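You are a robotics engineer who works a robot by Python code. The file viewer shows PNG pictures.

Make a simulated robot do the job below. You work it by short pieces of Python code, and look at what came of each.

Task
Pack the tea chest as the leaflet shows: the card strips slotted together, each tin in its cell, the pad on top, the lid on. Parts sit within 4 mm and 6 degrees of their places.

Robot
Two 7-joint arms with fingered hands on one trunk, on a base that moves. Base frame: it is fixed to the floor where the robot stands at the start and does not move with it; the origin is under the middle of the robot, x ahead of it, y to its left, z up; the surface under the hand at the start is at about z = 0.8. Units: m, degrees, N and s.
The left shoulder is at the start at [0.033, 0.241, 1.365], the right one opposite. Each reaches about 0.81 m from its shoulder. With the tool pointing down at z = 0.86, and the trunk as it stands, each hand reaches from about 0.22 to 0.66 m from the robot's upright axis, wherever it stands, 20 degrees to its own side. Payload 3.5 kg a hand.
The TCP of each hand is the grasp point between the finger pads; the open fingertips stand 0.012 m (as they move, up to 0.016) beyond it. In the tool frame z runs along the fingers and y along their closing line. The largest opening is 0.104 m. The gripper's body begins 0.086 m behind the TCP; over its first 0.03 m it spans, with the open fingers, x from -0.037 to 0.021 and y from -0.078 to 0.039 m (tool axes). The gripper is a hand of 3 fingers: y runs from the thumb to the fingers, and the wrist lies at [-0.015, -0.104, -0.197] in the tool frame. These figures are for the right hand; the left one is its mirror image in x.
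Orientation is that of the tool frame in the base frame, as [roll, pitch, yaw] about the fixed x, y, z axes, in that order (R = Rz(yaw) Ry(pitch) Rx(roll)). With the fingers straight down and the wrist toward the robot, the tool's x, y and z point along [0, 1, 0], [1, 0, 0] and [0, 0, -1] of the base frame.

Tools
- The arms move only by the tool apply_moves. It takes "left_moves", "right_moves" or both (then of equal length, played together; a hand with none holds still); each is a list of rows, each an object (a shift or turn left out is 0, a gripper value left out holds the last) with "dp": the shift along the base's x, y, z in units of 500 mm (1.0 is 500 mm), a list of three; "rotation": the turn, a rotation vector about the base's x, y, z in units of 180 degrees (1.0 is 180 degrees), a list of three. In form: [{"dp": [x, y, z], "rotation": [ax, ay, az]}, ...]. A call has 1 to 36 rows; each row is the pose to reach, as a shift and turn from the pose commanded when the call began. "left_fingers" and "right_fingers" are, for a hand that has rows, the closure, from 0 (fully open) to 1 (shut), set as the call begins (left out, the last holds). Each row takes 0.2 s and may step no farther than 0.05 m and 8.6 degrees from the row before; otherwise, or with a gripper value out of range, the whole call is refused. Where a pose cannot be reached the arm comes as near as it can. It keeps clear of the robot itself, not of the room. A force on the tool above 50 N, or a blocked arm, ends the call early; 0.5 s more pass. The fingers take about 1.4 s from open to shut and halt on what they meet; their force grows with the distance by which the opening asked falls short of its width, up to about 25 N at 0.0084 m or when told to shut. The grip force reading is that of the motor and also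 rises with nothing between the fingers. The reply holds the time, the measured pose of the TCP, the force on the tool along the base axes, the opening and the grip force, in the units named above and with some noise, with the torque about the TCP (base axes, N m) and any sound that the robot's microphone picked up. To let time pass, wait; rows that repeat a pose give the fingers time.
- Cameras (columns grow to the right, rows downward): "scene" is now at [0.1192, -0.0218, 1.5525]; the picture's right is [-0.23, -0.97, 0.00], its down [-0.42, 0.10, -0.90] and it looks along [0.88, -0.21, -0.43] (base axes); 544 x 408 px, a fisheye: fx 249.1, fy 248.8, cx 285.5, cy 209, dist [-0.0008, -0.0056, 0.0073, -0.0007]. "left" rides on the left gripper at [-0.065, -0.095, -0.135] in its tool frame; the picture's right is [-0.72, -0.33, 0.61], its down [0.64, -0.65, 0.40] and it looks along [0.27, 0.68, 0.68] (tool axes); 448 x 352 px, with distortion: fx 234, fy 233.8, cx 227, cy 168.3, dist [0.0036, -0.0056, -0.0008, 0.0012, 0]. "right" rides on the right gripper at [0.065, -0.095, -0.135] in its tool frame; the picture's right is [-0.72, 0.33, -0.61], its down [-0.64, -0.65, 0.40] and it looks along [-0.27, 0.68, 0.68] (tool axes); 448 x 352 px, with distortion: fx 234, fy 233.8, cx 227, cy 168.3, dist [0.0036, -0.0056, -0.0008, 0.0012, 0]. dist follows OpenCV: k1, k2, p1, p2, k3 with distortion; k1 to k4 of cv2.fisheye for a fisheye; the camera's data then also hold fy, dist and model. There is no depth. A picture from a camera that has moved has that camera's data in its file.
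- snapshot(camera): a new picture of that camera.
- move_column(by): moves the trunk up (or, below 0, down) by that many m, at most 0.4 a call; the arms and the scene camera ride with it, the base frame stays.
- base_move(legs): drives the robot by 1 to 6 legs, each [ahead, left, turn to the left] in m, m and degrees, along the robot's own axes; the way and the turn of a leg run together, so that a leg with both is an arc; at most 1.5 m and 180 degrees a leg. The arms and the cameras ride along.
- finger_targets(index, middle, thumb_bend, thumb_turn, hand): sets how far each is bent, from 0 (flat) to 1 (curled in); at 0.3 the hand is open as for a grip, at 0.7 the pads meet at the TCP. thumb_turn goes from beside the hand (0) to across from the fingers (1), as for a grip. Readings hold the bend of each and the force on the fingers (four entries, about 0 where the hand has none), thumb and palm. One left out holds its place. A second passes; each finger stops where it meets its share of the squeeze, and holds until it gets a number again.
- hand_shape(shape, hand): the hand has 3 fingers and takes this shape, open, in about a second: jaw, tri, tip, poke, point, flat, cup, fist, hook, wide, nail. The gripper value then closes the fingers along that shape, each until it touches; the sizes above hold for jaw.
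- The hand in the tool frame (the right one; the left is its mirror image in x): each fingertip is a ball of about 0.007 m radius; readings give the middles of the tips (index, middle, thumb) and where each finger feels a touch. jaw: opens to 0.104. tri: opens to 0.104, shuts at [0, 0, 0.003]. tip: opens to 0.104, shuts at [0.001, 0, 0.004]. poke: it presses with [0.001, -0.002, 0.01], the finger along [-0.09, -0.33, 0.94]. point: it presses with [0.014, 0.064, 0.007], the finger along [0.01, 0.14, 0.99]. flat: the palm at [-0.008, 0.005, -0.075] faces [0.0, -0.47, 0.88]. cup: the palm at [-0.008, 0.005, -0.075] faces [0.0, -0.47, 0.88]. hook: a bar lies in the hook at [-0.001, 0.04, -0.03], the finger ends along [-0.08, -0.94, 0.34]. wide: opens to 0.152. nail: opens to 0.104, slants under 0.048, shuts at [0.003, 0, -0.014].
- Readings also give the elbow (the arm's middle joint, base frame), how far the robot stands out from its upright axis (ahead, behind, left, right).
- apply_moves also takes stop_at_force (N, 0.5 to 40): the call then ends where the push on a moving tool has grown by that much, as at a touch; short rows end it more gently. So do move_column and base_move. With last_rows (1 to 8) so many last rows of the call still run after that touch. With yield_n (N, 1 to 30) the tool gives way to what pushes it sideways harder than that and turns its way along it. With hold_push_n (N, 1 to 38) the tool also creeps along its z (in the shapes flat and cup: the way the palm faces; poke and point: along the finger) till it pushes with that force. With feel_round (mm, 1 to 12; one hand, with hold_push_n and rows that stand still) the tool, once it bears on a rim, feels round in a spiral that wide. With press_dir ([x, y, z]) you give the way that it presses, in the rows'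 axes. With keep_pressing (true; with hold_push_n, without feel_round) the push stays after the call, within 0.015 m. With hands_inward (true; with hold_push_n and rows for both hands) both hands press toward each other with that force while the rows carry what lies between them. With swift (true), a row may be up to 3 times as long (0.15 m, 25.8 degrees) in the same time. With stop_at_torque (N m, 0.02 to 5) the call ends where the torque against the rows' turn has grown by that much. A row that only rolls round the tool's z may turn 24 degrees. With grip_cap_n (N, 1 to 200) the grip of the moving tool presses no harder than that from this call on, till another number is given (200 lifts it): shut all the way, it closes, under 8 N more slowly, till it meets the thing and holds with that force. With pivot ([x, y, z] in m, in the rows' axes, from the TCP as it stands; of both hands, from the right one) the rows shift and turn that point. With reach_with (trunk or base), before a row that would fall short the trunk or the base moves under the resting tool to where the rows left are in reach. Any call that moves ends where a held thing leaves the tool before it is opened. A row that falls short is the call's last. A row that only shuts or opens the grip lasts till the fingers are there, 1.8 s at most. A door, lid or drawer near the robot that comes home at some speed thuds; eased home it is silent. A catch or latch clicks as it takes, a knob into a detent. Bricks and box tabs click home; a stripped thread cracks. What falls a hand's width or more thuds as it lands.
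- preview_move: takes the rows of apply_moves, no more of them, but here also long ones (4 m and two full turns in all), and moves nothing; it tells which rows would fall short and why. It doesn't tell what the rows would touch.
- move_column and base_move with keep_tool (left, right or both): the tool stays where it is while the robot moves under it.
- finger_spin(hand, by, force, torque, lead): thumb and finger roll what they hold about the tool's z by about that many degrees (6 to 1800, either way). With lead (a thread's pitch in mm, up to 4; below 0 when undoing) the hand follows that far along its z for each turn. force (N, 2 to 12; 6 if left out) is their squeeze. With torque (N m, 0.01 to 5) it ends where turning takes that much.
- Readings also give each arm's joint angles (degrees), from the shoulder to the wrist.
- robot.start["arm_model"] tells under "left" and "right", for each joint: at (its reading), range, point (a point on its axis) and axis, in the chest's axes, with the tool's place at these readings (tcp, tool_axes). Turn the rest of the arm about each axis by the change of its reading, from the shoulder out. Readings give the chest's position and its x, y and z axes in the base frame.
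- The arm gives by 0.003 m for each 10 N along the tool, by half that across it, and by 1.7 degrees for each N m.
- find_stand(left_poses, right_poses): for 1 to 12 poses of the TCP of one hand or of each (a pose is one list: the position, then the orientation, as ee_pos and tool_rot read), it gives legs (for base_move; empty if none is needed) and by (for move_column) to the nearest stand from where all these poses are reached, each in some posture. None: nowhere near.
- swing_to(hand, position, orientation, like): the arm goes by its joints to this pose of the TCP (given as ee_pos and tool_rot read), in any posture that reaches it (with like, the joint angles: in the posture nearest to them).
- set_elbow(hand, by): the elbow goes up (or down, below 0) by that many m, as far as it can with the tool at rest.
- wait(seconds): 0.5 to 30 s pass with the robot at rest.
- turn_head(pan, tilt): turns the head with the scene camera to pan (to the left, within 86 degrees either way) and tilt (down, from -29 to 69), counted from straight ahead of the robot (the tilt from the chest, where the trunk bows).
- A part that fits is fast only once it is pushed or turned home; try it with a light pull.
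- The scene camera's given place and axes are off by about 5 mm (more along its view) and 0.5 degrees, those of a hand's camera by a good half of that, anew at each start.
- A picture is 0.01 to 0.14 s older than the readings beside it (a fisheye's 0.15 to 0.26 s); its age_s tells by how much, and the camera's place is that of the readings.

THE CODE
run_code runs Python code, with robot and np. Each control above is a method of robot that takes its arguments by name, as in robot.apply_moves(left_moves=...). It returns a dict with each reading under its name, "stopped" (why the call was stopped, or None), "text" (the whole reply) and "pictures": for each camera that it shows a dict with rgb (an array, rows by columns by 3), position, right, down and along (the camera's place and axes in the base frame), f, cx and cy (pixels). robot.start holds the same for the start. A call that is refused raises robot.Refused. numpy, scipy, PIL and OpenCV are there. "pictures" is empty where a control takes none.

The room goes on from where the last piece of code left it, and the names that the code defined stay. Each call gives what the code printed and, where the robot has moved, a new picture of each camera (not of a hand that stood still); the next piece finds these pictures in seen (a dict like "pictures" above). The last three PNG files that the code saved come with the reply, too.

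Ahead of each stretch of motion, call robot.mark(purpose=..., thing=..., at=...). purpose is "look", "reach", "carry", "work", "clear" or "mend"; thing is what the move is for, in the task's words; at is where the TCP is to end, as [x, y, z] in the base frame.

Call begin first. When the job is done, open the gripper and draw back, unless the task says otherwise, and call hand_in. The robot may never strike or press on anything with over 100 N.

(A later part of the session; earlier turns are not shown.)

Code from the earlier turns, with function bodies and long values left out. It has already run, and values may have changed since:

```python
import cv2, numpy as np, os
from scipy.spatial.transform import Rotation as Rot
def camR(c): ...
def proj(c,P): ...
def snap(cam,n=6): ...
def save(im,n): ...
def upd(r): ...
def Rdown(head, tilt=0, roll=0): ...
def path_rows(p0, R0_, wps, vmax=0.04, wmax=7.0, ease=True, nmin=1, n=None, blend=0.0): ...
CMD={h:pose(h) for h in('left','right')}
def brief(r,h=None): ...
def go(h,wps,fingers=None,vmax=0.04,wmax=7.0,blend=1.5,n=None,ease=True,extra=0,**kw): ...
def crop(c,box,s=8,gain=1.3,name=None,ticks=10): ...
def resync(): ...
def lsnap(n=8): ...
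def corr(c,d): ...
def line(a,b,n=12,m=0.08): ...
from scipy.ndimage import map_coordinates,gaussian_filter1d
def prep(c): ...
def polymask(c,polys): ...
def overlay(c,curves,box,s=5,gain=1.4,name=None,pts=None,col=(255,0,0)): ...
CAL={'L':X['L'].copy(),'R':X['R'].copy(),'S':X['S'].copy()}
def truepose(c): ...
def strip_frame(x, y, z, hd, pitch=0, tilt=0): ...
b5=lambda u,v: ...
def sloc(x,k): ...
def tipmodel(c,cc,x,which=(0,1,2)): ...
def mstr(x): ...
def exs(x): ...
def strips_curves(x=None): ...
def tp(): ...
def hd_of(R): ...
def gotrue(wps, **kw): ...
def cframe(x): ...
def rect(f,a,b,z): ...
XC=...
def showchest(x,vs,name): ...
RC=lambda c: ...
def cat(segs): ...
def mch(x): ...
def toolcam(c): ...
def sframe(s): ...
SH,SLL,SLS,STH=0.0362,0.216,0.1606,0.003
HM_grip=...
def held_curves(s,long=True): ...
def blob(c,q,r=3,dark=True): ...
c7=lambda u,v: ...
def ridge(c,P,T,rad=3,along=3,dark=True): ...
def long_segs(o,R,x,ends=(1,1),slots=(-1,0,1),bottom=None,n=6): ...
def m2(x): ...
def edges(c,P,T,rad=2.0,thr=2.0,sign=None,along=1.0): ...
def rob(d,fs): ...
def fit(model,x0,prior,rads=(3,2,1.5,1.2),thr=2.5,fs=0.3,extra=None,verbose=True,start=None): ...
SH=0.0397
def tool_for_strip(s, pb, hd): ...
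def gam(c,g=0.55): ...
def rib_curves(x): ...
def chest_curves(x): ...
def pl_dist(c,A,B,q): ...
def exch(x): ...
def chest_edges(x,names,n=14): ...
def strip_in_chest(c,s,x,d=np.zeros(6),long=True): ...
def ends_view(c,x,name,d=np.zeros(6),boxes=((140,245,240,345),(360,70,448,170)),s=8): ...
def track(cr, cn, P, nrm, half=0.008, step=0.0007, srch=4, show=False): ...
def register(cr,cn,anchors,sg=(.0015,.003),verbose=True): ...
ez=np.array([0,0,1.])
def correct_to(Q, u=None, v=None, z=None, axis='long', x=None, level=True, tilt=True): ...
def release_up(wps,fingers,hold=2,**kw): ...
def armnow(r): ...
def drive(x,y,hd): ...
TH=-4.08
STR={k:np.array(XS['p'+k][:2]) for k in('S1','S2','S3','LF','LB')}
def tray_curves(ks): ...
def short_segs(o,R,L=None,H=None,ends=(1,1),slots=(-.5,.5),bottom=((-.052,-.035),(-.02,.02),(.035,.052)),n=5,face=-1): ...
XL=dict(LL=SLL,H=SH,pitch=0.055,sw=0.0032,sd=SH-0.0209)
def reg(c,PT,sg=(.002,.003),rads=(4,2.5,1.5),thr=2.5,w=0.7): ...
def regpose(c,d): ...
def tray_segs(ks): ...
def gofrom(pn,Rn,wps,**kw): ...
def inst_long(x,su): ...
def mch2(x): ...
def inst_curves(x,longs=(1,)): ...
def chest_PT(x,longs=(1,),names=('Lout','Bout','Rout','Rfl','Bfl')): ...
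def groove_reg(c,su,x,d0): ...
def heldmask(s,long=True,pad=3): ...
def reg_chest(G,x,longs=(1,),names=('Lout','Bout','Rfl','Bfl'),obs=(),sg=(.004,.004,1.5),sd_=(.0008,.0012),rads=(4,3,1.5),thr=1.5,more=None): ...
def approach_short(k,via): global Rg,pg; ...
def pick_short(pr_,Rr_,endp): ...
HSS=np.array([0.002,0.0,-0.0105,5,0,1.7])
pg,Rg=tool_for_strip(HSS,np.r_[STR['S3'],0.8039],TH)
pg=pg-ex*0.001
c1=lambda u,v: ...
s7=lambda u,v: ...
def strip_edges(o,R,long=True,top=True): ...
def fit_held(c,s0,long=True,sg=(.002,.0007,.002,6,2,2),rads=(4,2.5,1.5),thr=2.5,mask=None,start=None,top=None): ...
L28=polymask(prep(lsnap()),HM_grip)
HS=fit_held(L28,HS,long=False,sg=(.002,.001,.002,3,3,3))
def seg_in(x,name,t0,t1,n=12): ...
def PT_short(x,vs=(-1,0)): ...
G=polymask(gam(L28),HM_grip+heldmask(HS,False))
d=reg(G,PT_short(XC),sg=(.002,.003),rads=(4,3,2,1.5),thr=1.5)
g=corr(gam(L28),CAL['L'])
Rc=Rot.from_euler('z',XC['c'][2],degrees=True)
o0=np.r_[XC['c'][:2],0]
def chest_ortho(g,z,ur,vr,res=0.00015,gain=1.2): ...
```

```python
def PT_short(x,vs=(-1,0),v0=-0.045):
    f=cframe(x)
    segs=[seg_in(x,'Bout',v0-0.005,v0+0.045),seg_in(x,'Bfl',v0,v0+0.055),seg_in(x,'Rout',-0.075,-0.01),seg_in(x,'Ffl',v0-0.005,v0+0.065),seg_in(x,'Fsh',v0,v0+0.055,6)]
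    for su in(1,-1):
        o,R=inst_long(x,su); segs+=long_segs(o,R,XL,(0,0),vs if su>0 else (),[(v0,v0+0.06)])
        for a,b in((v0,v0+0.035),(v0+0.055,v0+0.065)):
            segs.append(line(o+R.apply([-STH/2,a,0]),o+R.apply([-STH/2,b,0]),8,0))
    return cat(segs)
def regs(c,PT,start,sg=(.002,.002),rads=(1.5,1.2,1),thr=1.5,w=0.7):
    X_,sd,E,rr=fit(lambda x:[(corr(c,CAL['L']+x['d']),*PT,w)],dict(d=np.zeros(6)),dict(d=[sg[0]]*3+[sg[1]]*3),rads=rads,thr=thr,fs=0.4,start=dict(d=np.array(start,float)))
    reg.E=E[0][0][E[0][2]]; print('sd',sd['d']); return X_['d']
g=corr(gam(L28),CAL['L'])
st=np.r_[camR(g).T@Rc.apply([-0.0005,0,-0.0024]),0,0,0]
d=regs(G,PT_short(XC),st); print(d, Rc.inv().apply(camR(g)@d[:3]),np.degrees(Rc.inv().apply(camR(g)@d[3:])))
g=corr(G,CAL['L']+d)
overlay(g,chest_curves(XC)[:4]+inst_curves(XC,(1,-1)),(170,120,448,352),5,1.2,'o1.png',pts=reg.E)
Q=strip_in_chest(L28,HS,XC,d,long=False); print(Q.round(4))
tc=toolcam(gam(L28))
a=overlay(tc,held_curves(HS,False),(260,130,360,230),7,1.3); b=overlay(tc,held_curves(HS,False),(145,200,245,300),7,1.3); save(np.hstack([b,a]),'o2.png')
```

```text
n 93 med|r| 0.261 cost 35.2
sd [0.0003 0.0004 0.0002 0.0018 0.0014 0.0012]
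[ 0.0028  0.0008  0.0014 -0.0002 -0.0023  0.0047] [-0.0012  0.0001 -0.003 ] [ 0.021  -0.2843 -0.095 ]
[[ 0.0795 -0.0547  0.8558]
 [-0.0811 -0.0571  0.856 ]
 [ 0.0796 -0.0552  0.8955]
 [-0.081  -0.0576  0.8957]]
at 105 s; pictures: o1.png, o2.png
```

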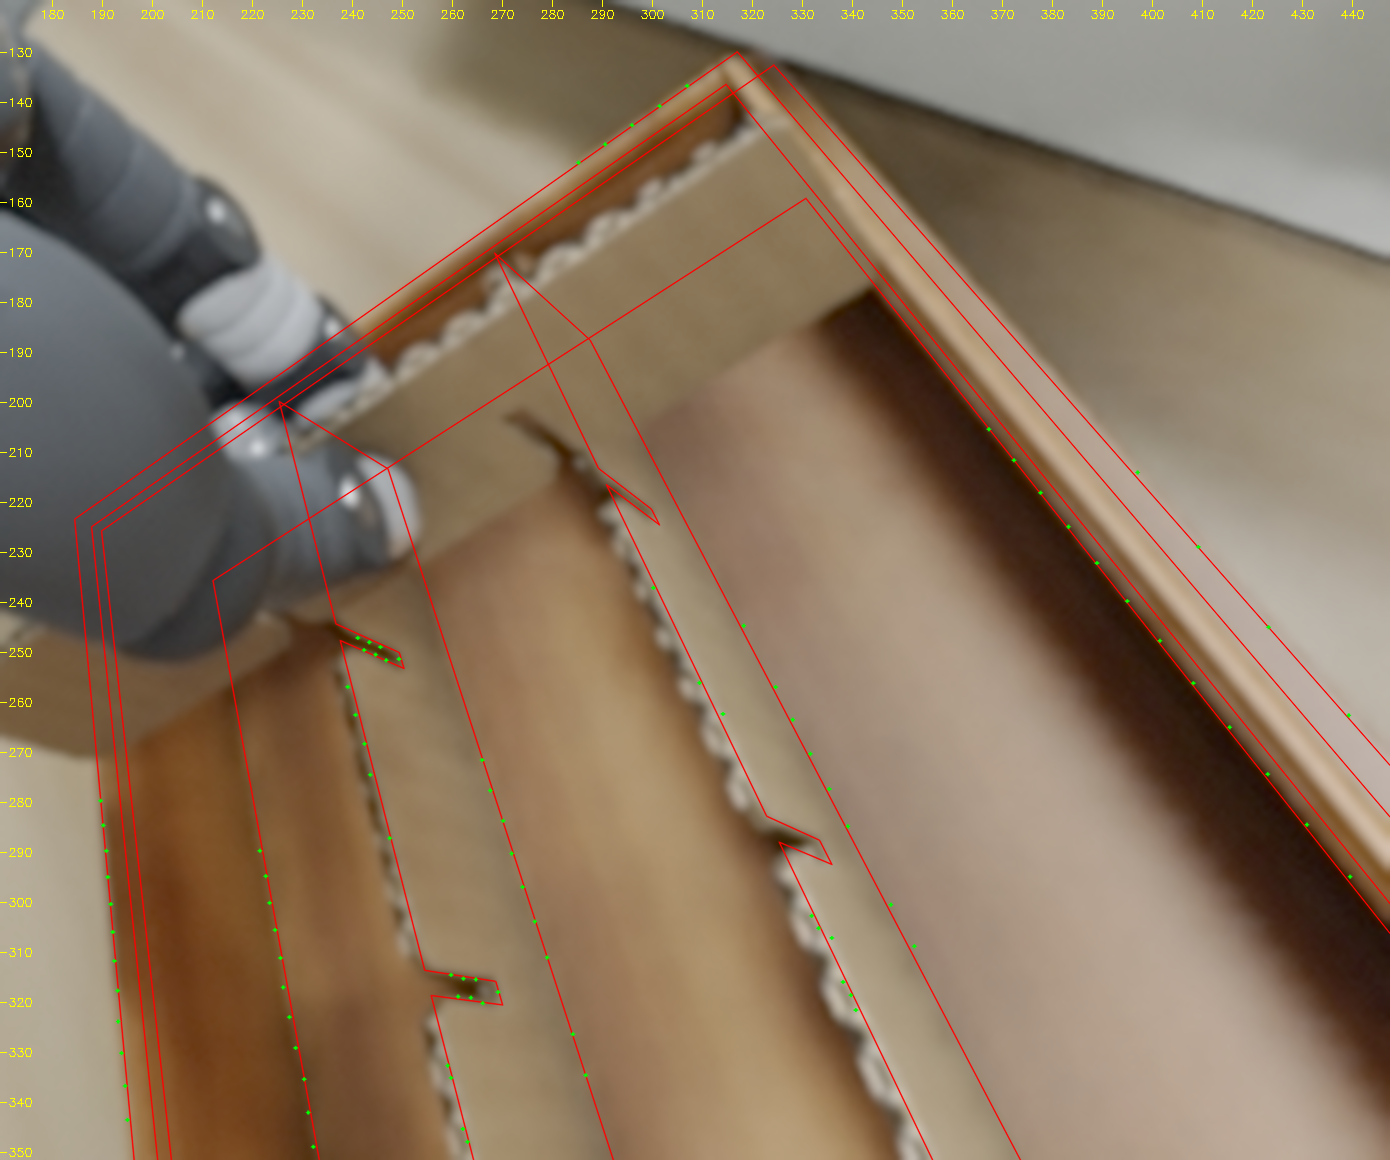

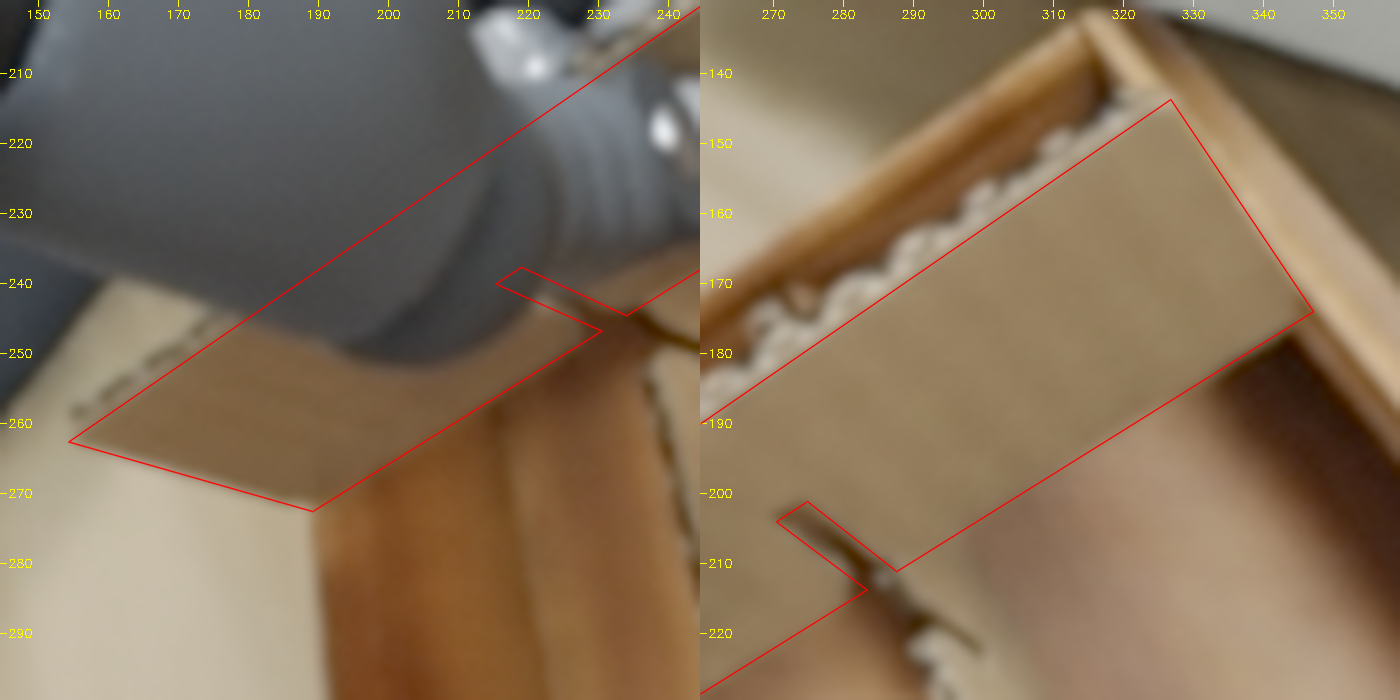

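```python
def corr_cmd(Q,u,v,z,axis='short'):
    # commanded pose that puts the middle of the bottom edge at (u,v,z), square to the chest
    Rc=Rot.from_euler('z',XC['c'][2],degrees=True); o0=np.r_[XC['c'][:2],0]
    l=Q[0]-Q[1]; l/=np.linalg.norm(l); upv=(Q[2]+Q[3]-Q[0]-Q[1]); upv-=l*(upv@l); upv/=np.linalg.norm(upv)
    lt=np.array([np.sign(l[0]),0,0.]); dR,_=Rot.align_vectors([lt,[0,0,1.]],[l,upv]); mid=(Q[0]+Q[1])/2
    dRw=Rc*dR*Rc.inv(); p,R=CMD['left']; arm=np.array([0,0,0.031])
    print('corr',(np.array([u,v,z])-mid).round(4),np.degrees(dR.as_rotvec()).round(2))
    return p+Rc.apply(np.array([u,v,z])-mid)+dRw.apply(arm)-arm,dRw*R
p1,R1=corr_cmd(Q,0,-0.055,0.854); p2=p1-ez*(0.854-0.8075)
robot.mark(purpose='work',thing='short card strip',at=p2.tolist())
p0,R0_=CMD['left']
rows=path_rows(p0,R0_,[(p1,R1)],n=1)+path_rows(p0,R0_,[(p1,R1)],n=1)*0
zs=list(np.arange(0.002,0.0125,0.002))+list(np.arange(0.015,0.0466,0.0035))
rows+=[{'dp':((p1-ez*z-p0)/0.5).tolist(),'rotation':rows[0]['rotation']} for z in zs]
r=upd(robot.apply_moves(left_moves=rows,stop_at_force=4)); print(r['text'][:900]); print(p1,p2)
if r['stopped']: resync()
else: CMD['left']=(p1-ez*zs[-1],R1)
L29=prep(lsnap()); crop(gam(L29),(130,100,448,352),4,1.1,'o1.png');
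```

```text
corr [ 0.0008  0.0009 -0.0019] [-0.72 -0.09 -0.85]
time_s: 108.5
left_ee_pos: [0.6759, -0.7521, 0.8388]
left_tool_rot: [174.5, 1.7, -24.3]
left_ft_force: [-0.4, -0.5, -0.6]
left_torque: [-0.02, -0.02, 0.03]
left_grip_width: 0.0
left_finger_force: 14.7
left_shape: jaw
left_bend: [0.7, 0.7, 0.7, 1.0]
left_finger forces: [9.1, 4.8, 0.1, 0.0, 13.7, 0.1]
left_fingertips: [[-0.006, 0.0044, 0.0042], [0.011, 0.0058, 0.0031], [0.0002, -0.0071, 0.0021]]
left_touch: [[-0.0063, 0.0008, 0.0039], [0.0111, 0.0016, 0.0031], [-0.0007, -0.0024, 0.0025]]
left_joint angles: [43.0, 48.4, -25.3, 74.8, 87.8, -69.4, -53.9]
left_elbow: [0.6049, -0.4058, 1.0169]
right_ee_pos: [-0.2331, -0.7321, 0.6099]
right_tool_rot: [-170.2, 0.2, 54.9]
right_ft_force: [-0.2, -1.6, 0.3]
right_torque: [-0.01, 0.04, 0.01]
right_grip_width: 0.1036
right_finger_force: 0.1
right_shape: jaw
right_bend: [0.3, 0.3, 0.3, 0.97]
right_finger forces: [0.0, 0.0, 0.0, 0.0, 0.0, 0.1]
right_fin
[ 0.6753 -0.7514  0.8852] [ 0.6753 -0.7514  0.8387]
at 108 s; pictures: scene, left, o1.png
```

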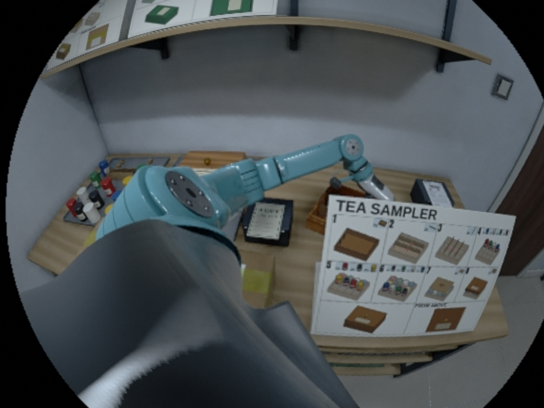

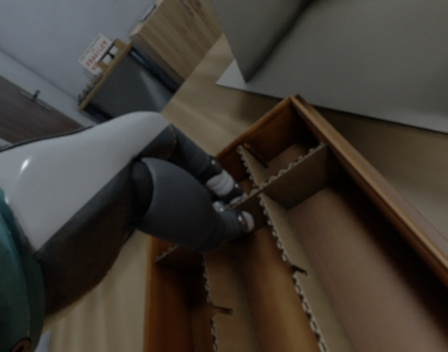

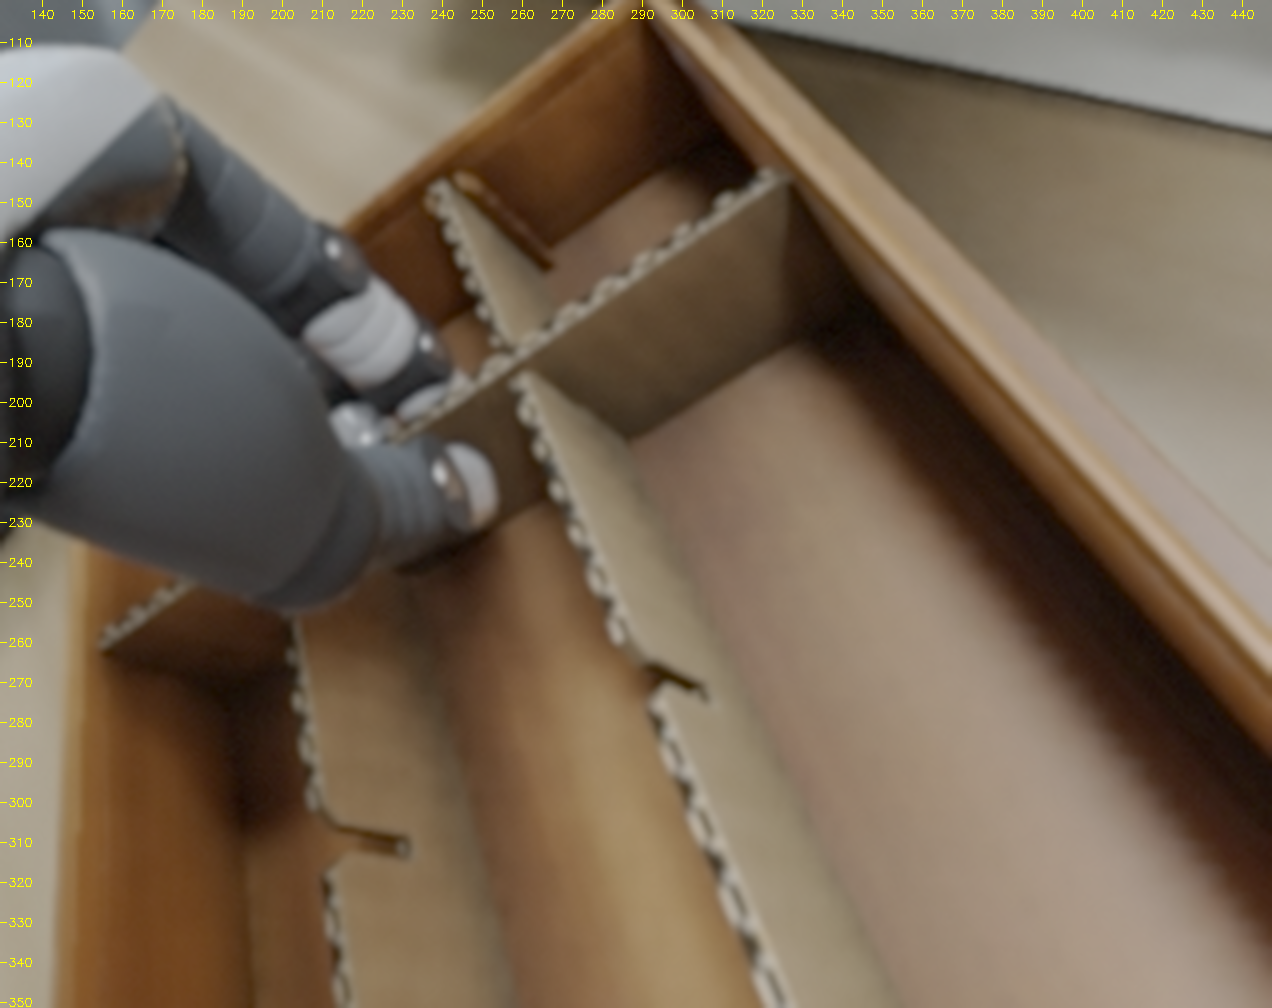

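```python
p,R=CMD['left']
robot.mark(purpose='work',thing='short card strip',at=(p-ez*0.002).tolist())
r=go('left',[(p-ez*0.005,R)],n=4,ease=False,stop_at_force=3.5); brief(r,'left'); print(r['stopped'])
L30=prep(lsnap()); crop(gam(L30),(130,100,448,352),4,1.1,'o1.png');
print(fit_held(L30,HS,long=False))
```

```text
NOTE: time_s: 109.7
left_ee_pos: [0.6759, -0.7522, 0.8385]
left_tool_rot: [174.5, 1.7, -24.3]
left_ft_force: [-0.8, 0.6, 0.1]
left_torque: [-0.02, 0.02, 0.03]
left_grip_width: 0.0
left_finger_force: 14.5
left_shape: jaw
left_bend: [0.7, 0.7, 0.7, 1.0]
left_finger forces: [9.2, 4.8, 0.0, 0.0, 14.0, 0.0]
left_fingertips: [[-0.006, 0.0044, 0.0042], [0.011, 0.0058, 0.0031], [0.0002, -0.0071, 0.0021]]
left_t
left p [0.6759, -0.7522, 0.8385] rot [174.5, 1.7, -24.3] F [-0.8, 0.6, 0.1] T [-0.02, 0.02, 0.03] w 0.0 gf 14.5 elb [0.6048, -0.4056, 1.0136] q [43.0, 48.3, -25.3, 74.7, 87.8, -69.4, -53.9]
t 109.7 base [0.1021, -0.4526, -60.2] chest [0.1269, -0.4953, 1.1778] stopped stopped in row 4 (left hand): the force on the tool changed by as much as was asked; the commanded pose now lies on the row's line, as far along as the tool got
stopped in row 4 (left hand): the force on the tool changed by as much as was asked; the commanded pose now lies on the row's line, as far along as the tool got
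held [ 0.0013  0.0005 -0.0095  4.9465  1.1267  5.0593] sd [0.0002 0.0006 0.0007 1.358  0.5788 0.4048] n 26 rms 0.28
[ 0.0013  0.0005 -0.0095  4.9465  1.1267  5.0593]
at 110 s; pictures: scene, o1.png
```

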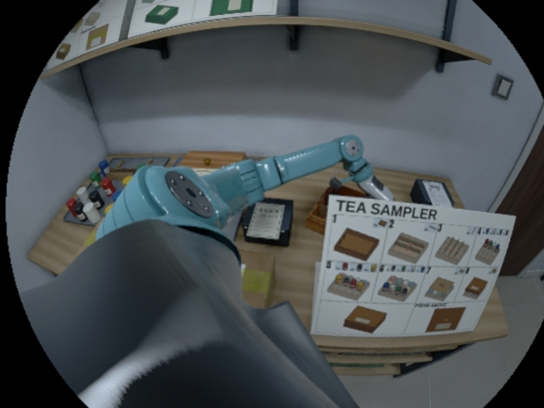

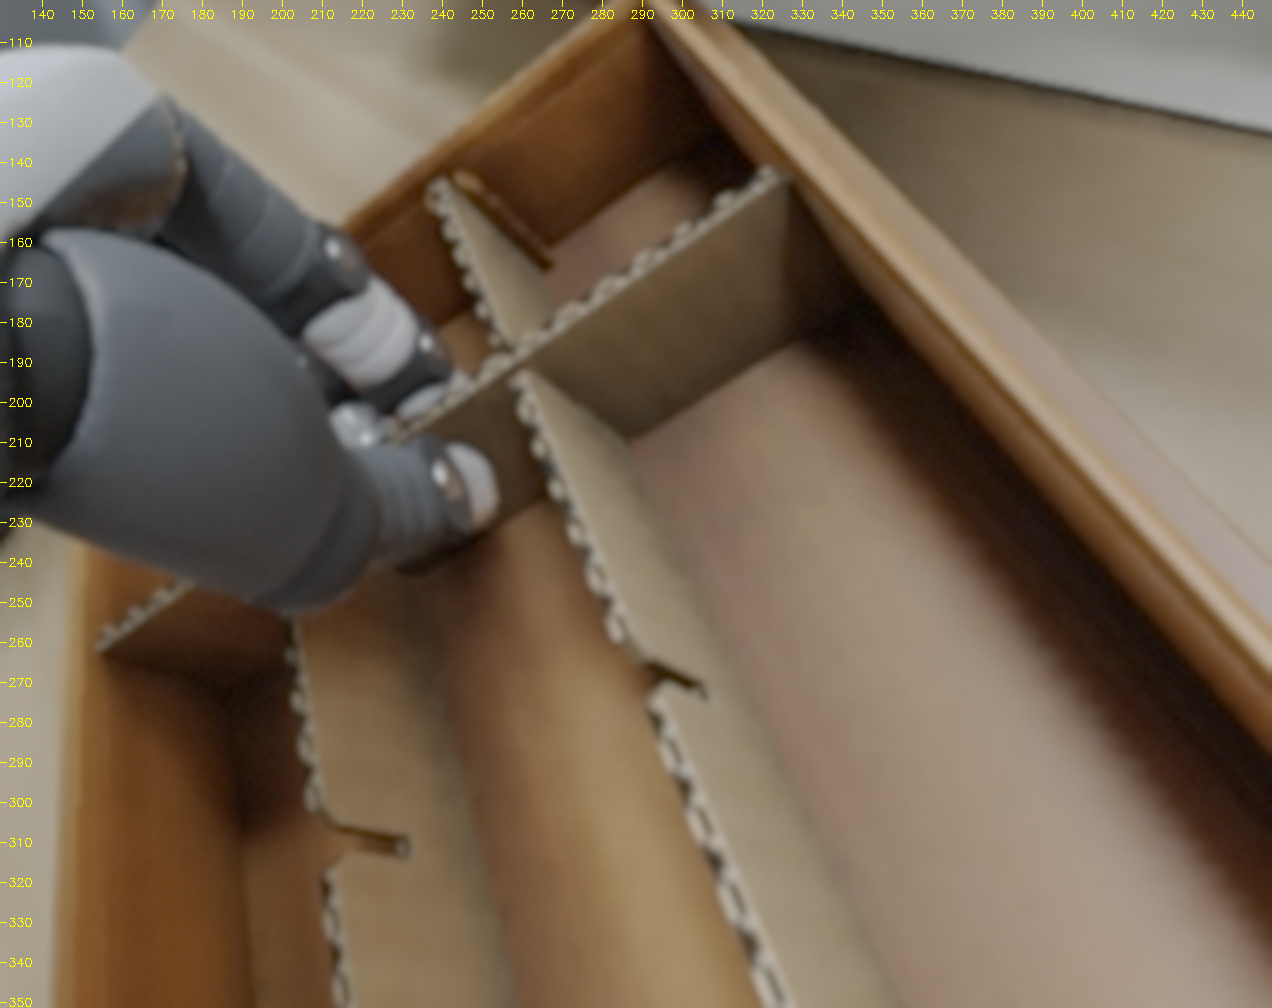

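```python
print(STR)
p,R=CMD['left']
robot.mark(purpose='clear',thing='short card strip',at=[0.685,-0.727,0.95])
r=release_up([(p+ez*0.03,R),(p+ez*0.06,R),(np.array([0.69,-0.72,0.95]),Rdown(-112,6))],0.86,vmax=0.025,blend=1.2); brief(r,'left')
L31=prep(lsnap()); crop(gam(L31),(130,60,448,352),4,1.1,'o1.png');
```

```text
{'S1': array([0.899, 0.182]), 'S2': array([0.9299, 0.1797]), 'S3': array([0.961 , 0.1776]), 'LF': array([0.9921, 0.1756]), 'LB': array([1.0231, 0.1735])}
left p [0.689, -0.7184, 0.9515] rot [174.2, -0.2, -22.0] F [0.9, -0.2, 0.0] T [-0.01, -0.02, -0.01] w 0.015 gf 0.0 elb [0.627, -0.3718, 1.0574] q [45.2, 59.0, -19.0, 87.5, 92.0, -76.6, -42.6]
t 112.8 base [0.1021, -0.4526, -60.2] chest [0.127, -0.4954, 1.1778] stopped None
at 113 s; pictures: scene, left, o1.png
```

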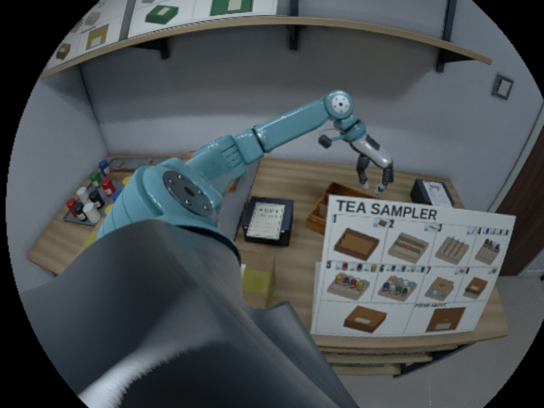

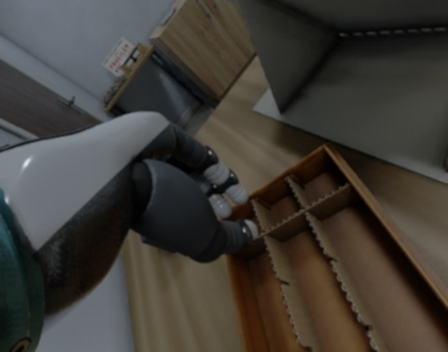

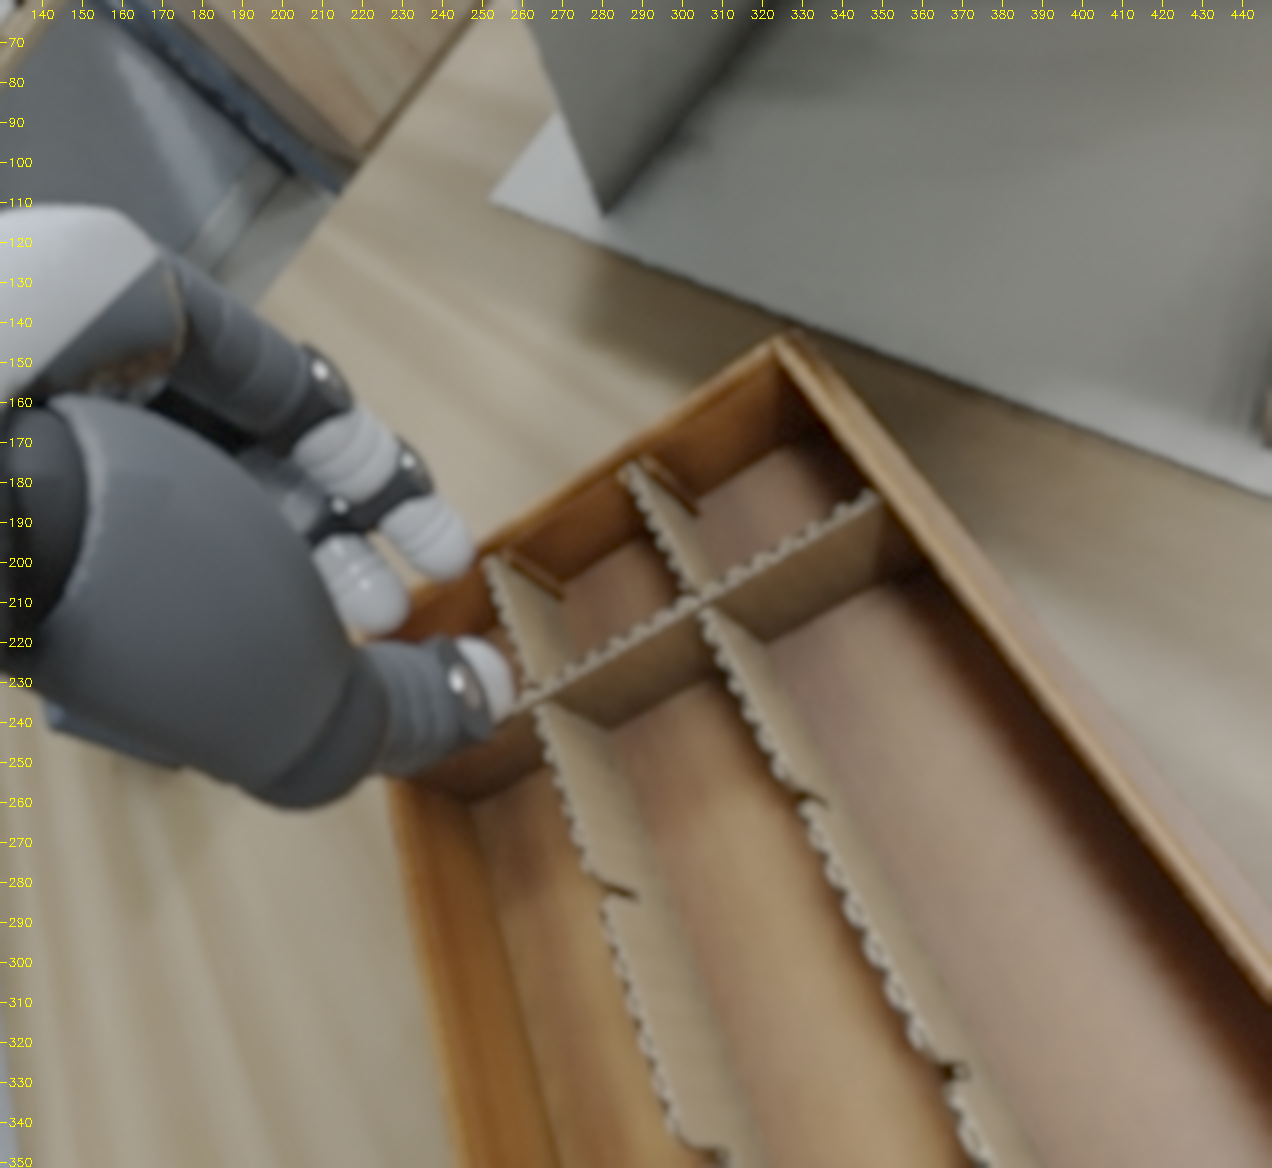

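```python
L32=approach_short('S2',[(np.array([0.84,0.02,0.95]),Rdown(-10,5))])
d=reg(L32,tray_segs(['S1','S2'])); print(d)
g=corr(gam(L32),CAL['L']+d)
overlay(g,tray_curves(['S1','S2']),(130,100,448,352),4,1.1,'o1.png',pts=reg.E);
pr_,Rr_=regpose(L32,d); print(pr_,CMD['left'][0],np.degrees((Rr_*CMD['left'][1].inv()).as_rotvec()))
```

```text
left p [0.9311, 0.1767, 0.8684] rot [174.8, 0.1, 87.6] F [-0.1, -0.1, -0.7] T [-0.01, -0.01, 0.0] w 0.0128 gf 0.1 elb [0.5404, 0.2495, 1.0098] q [-23.7, 46.8, 61.9, 83.6, 41.5, -61.9, 14.7]
t 121.5 base [0.1332, -0.0026, -59.8] chest [0.1606, -0.0486, 1.1785] stopped None
n 59 med|r| 0.23 cost 16.7
[ 0.0011  0.0001  0.0009 -0.0028 -0.0014 -0.0002]
[0.9324 0.1778 0.8661] [0.9307 0.1777 0.8661] [ 0.0861 -0.1866  0.1487]
at 122 s; pictures: scene, right, left, o1.png
```

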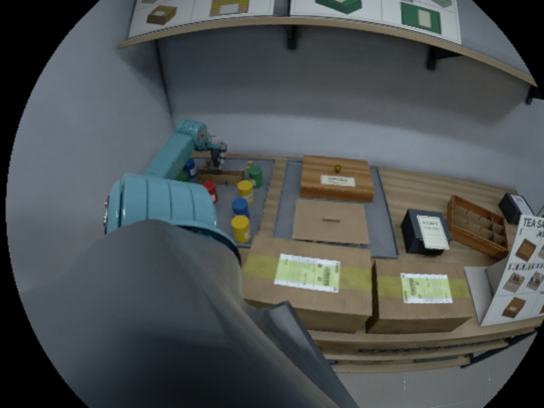

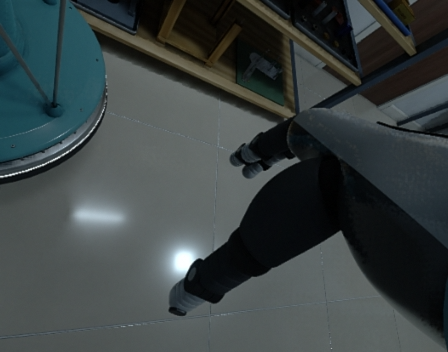

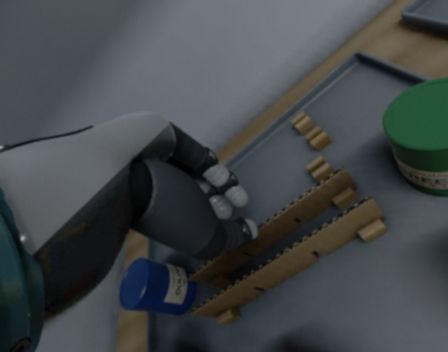

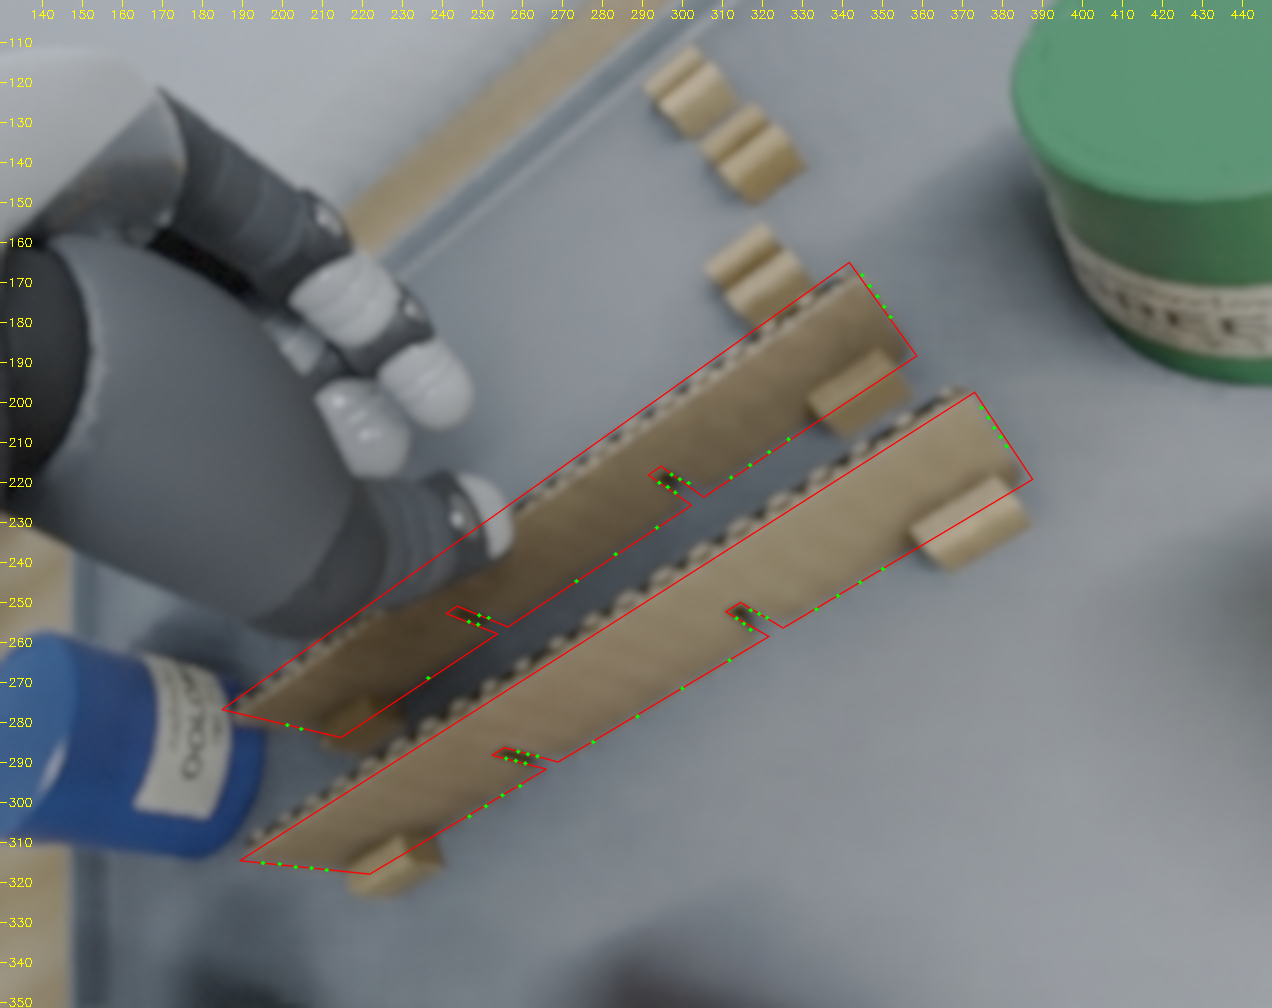

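```python
def lean_of(g,k):
    # offset of the top front edge along the face normal
    o,R=strip_frame(*STR[k],0.8039+SH,TH); n=R.apply([1,0,0]); a=R.apply([0,1,0])
    offs=np.arange(-0.009,0.0091,0.0003); al=np.r_[np.linspace(-0.07,-0.01,60)]
    P=o+al[None,:,None]*a+offs[:,None,None]*n; q=proj(g,P.reshape(-1,3)).reshape(len(offs),-1,2)
    im=g['flt'].astype(float); B=np.stack([map_coordinates(im[:,:,c],[q[...,1],q[...,0]],order=3) for c in range(3)],-1)
    s=B.mean(2).std(1); w=s-np.percentile(s,30); w=np.clip(w-0.4*w.max(),0,None)
    return (offs*w).sum()/w.sum(),s.round(1)
print(lean_of(g,'S2'),lean_of(g,'S1'))
```

```text
(np.float64(-0.0011862538428494746), array([ 5.7,  5.9,  6. ,  6.1,  6.3,  6.5,  6.6,  6.6,  6.5,  6.4,  6.5,  6.6,  6.8,  7.2,  7.5,  7.7,  8. ,  9.5, 12.6, 16. , 18.2, 18.3, 16.6,
       14.3, 12.4, 11.5, 11.4, 11.6, 11.8, 12.1, 12.2, 12.3, 12.4, 12.5, 12.4, 12.2, 11.8, 11.1, 10.2,  9.2,  8.2,  7.4,  6.8,  6.5,  6.6,  7. ,
        7.5,  8.1,  8.5,  8.6,  8.6,  8.5,  8.2,  7.8,  7.3,  6.7,  6.6,  7.4,  9.2, 11.8, 14.4])) (np.float64(0.0021702025595573974), array([ 3.2,  3.2,  3.2,  3.2,  3.2,  3.2,  3.2,  3.2,  3.2,  3.3,  3.3,  3.3,  3.3,  3.4,  3.4,  3.4,  3.5,  3.5,  3.5,  3.6,  3.6,  3.6,  3.7,
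        3.8,  4.2,  5. ,  6.1,  7.2,  7.9,  9.6, 14.8, 20.4, 23. , 21.8, 18. , 13.8, 11. , 10.2, 10.3, 10.3,  9.9,  9.4,  9.1,  8.8,  8.7,  8.5,
        8.3,  8.3,  8.3,  8.4,  8.6,  8.8,  9. ,  9.2,  9.5, 10. , 10.8, 11.8, 13.1, 14.5, 15.7]))
at 122 s; pictures: none, as the robot has not moved
```

```python
def pick_short(pr_,Rr_,endp,lean=0.0):
    nrm=np.array([np.cos(np.radians(TH)),np.sin(np.radians(TH)),0])
    robot.mark(purpose='reach',thing='short card strip',at=pg.tolist())
    r=gofrom(pr_,Rr_,[(pg+ez*0.02+nrm*lean,Rg),(pg+ez*0.011+nrm*lean,Rg),(pg+nrm*lean*0.25,Rg)],vmax=0.008,blend=0,stop_at_force=4)
    if r['stopped']: return r
    r=upd(robot.apply_moves(left_moves=[{}],left_fingers=1.0,grip_cap_n=15)); print(r['left_fingertips'],r['left_finger forces'],r['left_ft_force'])
    if r['left_finger forces'][4]<5: return r
    p,R=CMD['left']
    wps=[(p+[0,0,0.03],R),(p+[0,0,0.09],R),(np.array([0.86,0.0,0.96]),Rdown(-50,7)),(np.array(endp),Rdown(-117,7))]
    robot.mark(purpose='carry',thing='short card strip',at=list(endp))
    r=go('left',wps[:1],vmax=0.012)
    t=robot.preview_move(left_moves=path_rows(*CMD['left'],wps[1:],blend=2,wmax=7.5))['text']; print(t)
    if t.startswith('every'): r=go('left',wps[1:],blend=2,wmax=7.5)
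    brief(r,'left'); return r
r=pick_short(pr_,Rr_,[0.735,-0.25,0.95],lean=-0.0027)
L33=prep(lsnap()); HS=fit_held(L33,HSS,long=False)
overlay(toolcam(gam(L33)),held_curves(HS,False),(130,100,448,352),4,1.1,'o1.png',pts=fit_held.E);
```

```text
[[-0.0062, 0.0063, 0.0034], [0.011, 0.0077, 0.0039], [0.0003, -0.0068, 0.0032]] [7.3, 3.0, 0.1, 0.0, 10.4, 0.0] [-1.1, 0.8, -1.3]
every row is in reach
left fingertips at the last pose, as now bent (base frame): [[0.727, -0.253, 0.948], [0.741, -0.261, 0.949], [0.737, -0.245, 0.948]]
left p [0.7348, -0.2503, 0.9526] rot [172.9, 0.1, -26.9] F [1.1, 0.0, -0.6] T [-0.02, -0.01, 0.02] w 0.0 gf 14.5 elb [0.6614, 0.0893, 1.071] q [45.7, 61.4, -20.0, 82.7, 99.1, -78.8, -52.3]
t 130.4 base [0.1332, -0.0026, -59.8] chest [0.1611, -0.0476, 1.1793] stopped None
held [ 0.001   0.0012 -0.0079  3.6284  1.2205  2.0808] sd [0.0002 0.0004 0.0006 0.7871 0.3362 0.1711] n 42 rms 0.19
at 130 s; pictures: scene, left, o1.png
```

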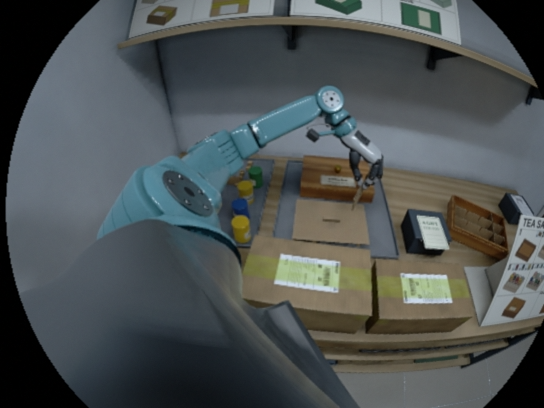

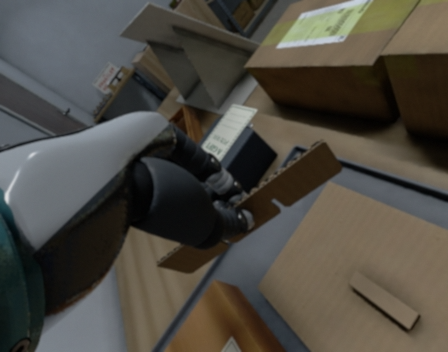

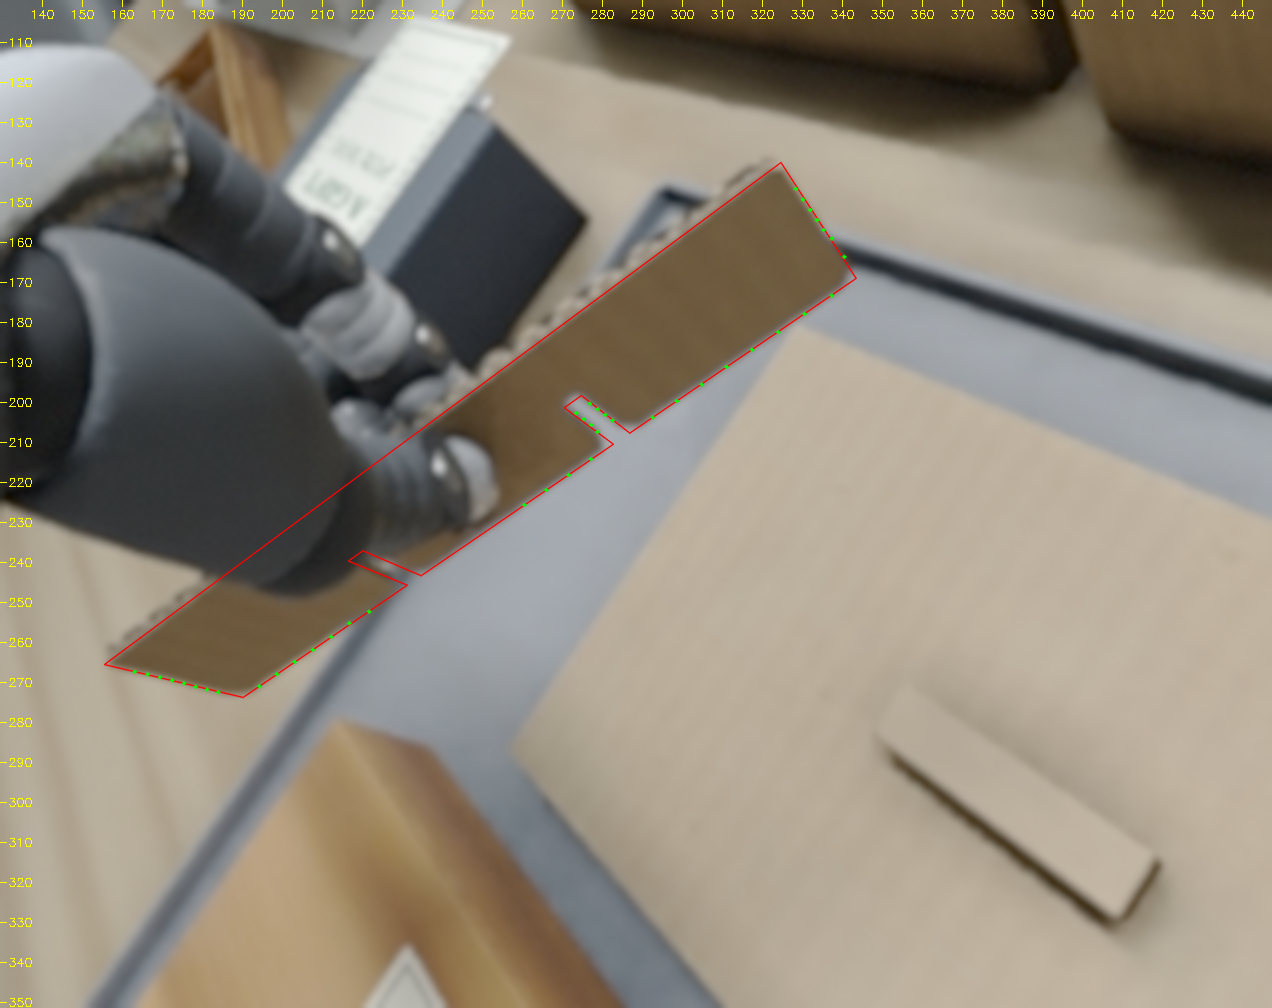

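```python
S33=snap('scene',8)
def hover_short(v):
    f=cframe(XC); ph,Rh=tool_for_strip(HS,f(0,v,0.858),XC['c'][2]-90)
    robot.mark(purpose='carry',thing='short card strip',at=ph.tolist())
    r=drive(0.10,-0.45,-60); print(CMD['left'][0],ph)
    r=go('left',[(ph+ez*0.025,Rh),(ph,Rh)],vmax=0.02,blend=1); brief(r,'left')
    return prep(lsnap())
L34=hover_short(0.0)
HS=fit_held(L34,HS,long=False)
G=polymask(gam(L34),HM_grip+heldmask(HS,False))
g=corr(gam(L34),CAL['L'])
save(chest_ortho(g,0.8495,(-0.1,0.1),(-0.125,0.1),res=0.00017),'o1.png')
print(strip_in_chest(L34,HS,XC,long=False).round(4))
```

```text
[ 0.6981 -0.7011  0.9521] [ 0.7018 -0.7027  0.8898]
left p [0.7036, -0.7026, 0.8909] rot [176.2, 1.2, -26.9] F [0.1, -0.7, -0.3] T [0.01, -0.03, 0.0] w 0.0 gf 15.3 elb [0.616, -0.3775, 1.0509] q [43.4, 57.5, -23.0, 77.6, 94.8, -76.4, -56.5]
t 135.6 base [0.098, -0.454, -60.1] chest [0.1248, -0.4996, 1.1796] stopped None
held [ 0.0012  0.0009 -0.0087  4.5919  0.4431  2.4431] sd [0.0001 0.0004 0.0005 0.7648 0.3168 0.1589] n 40 rms 0.2
[[ 0.0808  0.0002  0.8583]
 [-0.0798  0.0016  0.8604]
 [ 0.0813 -0.0003  0.898 ]
 [-0.0793  0.0011  0.9001]]
at 136 s; pictures: scene, right, left, o1.png
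```

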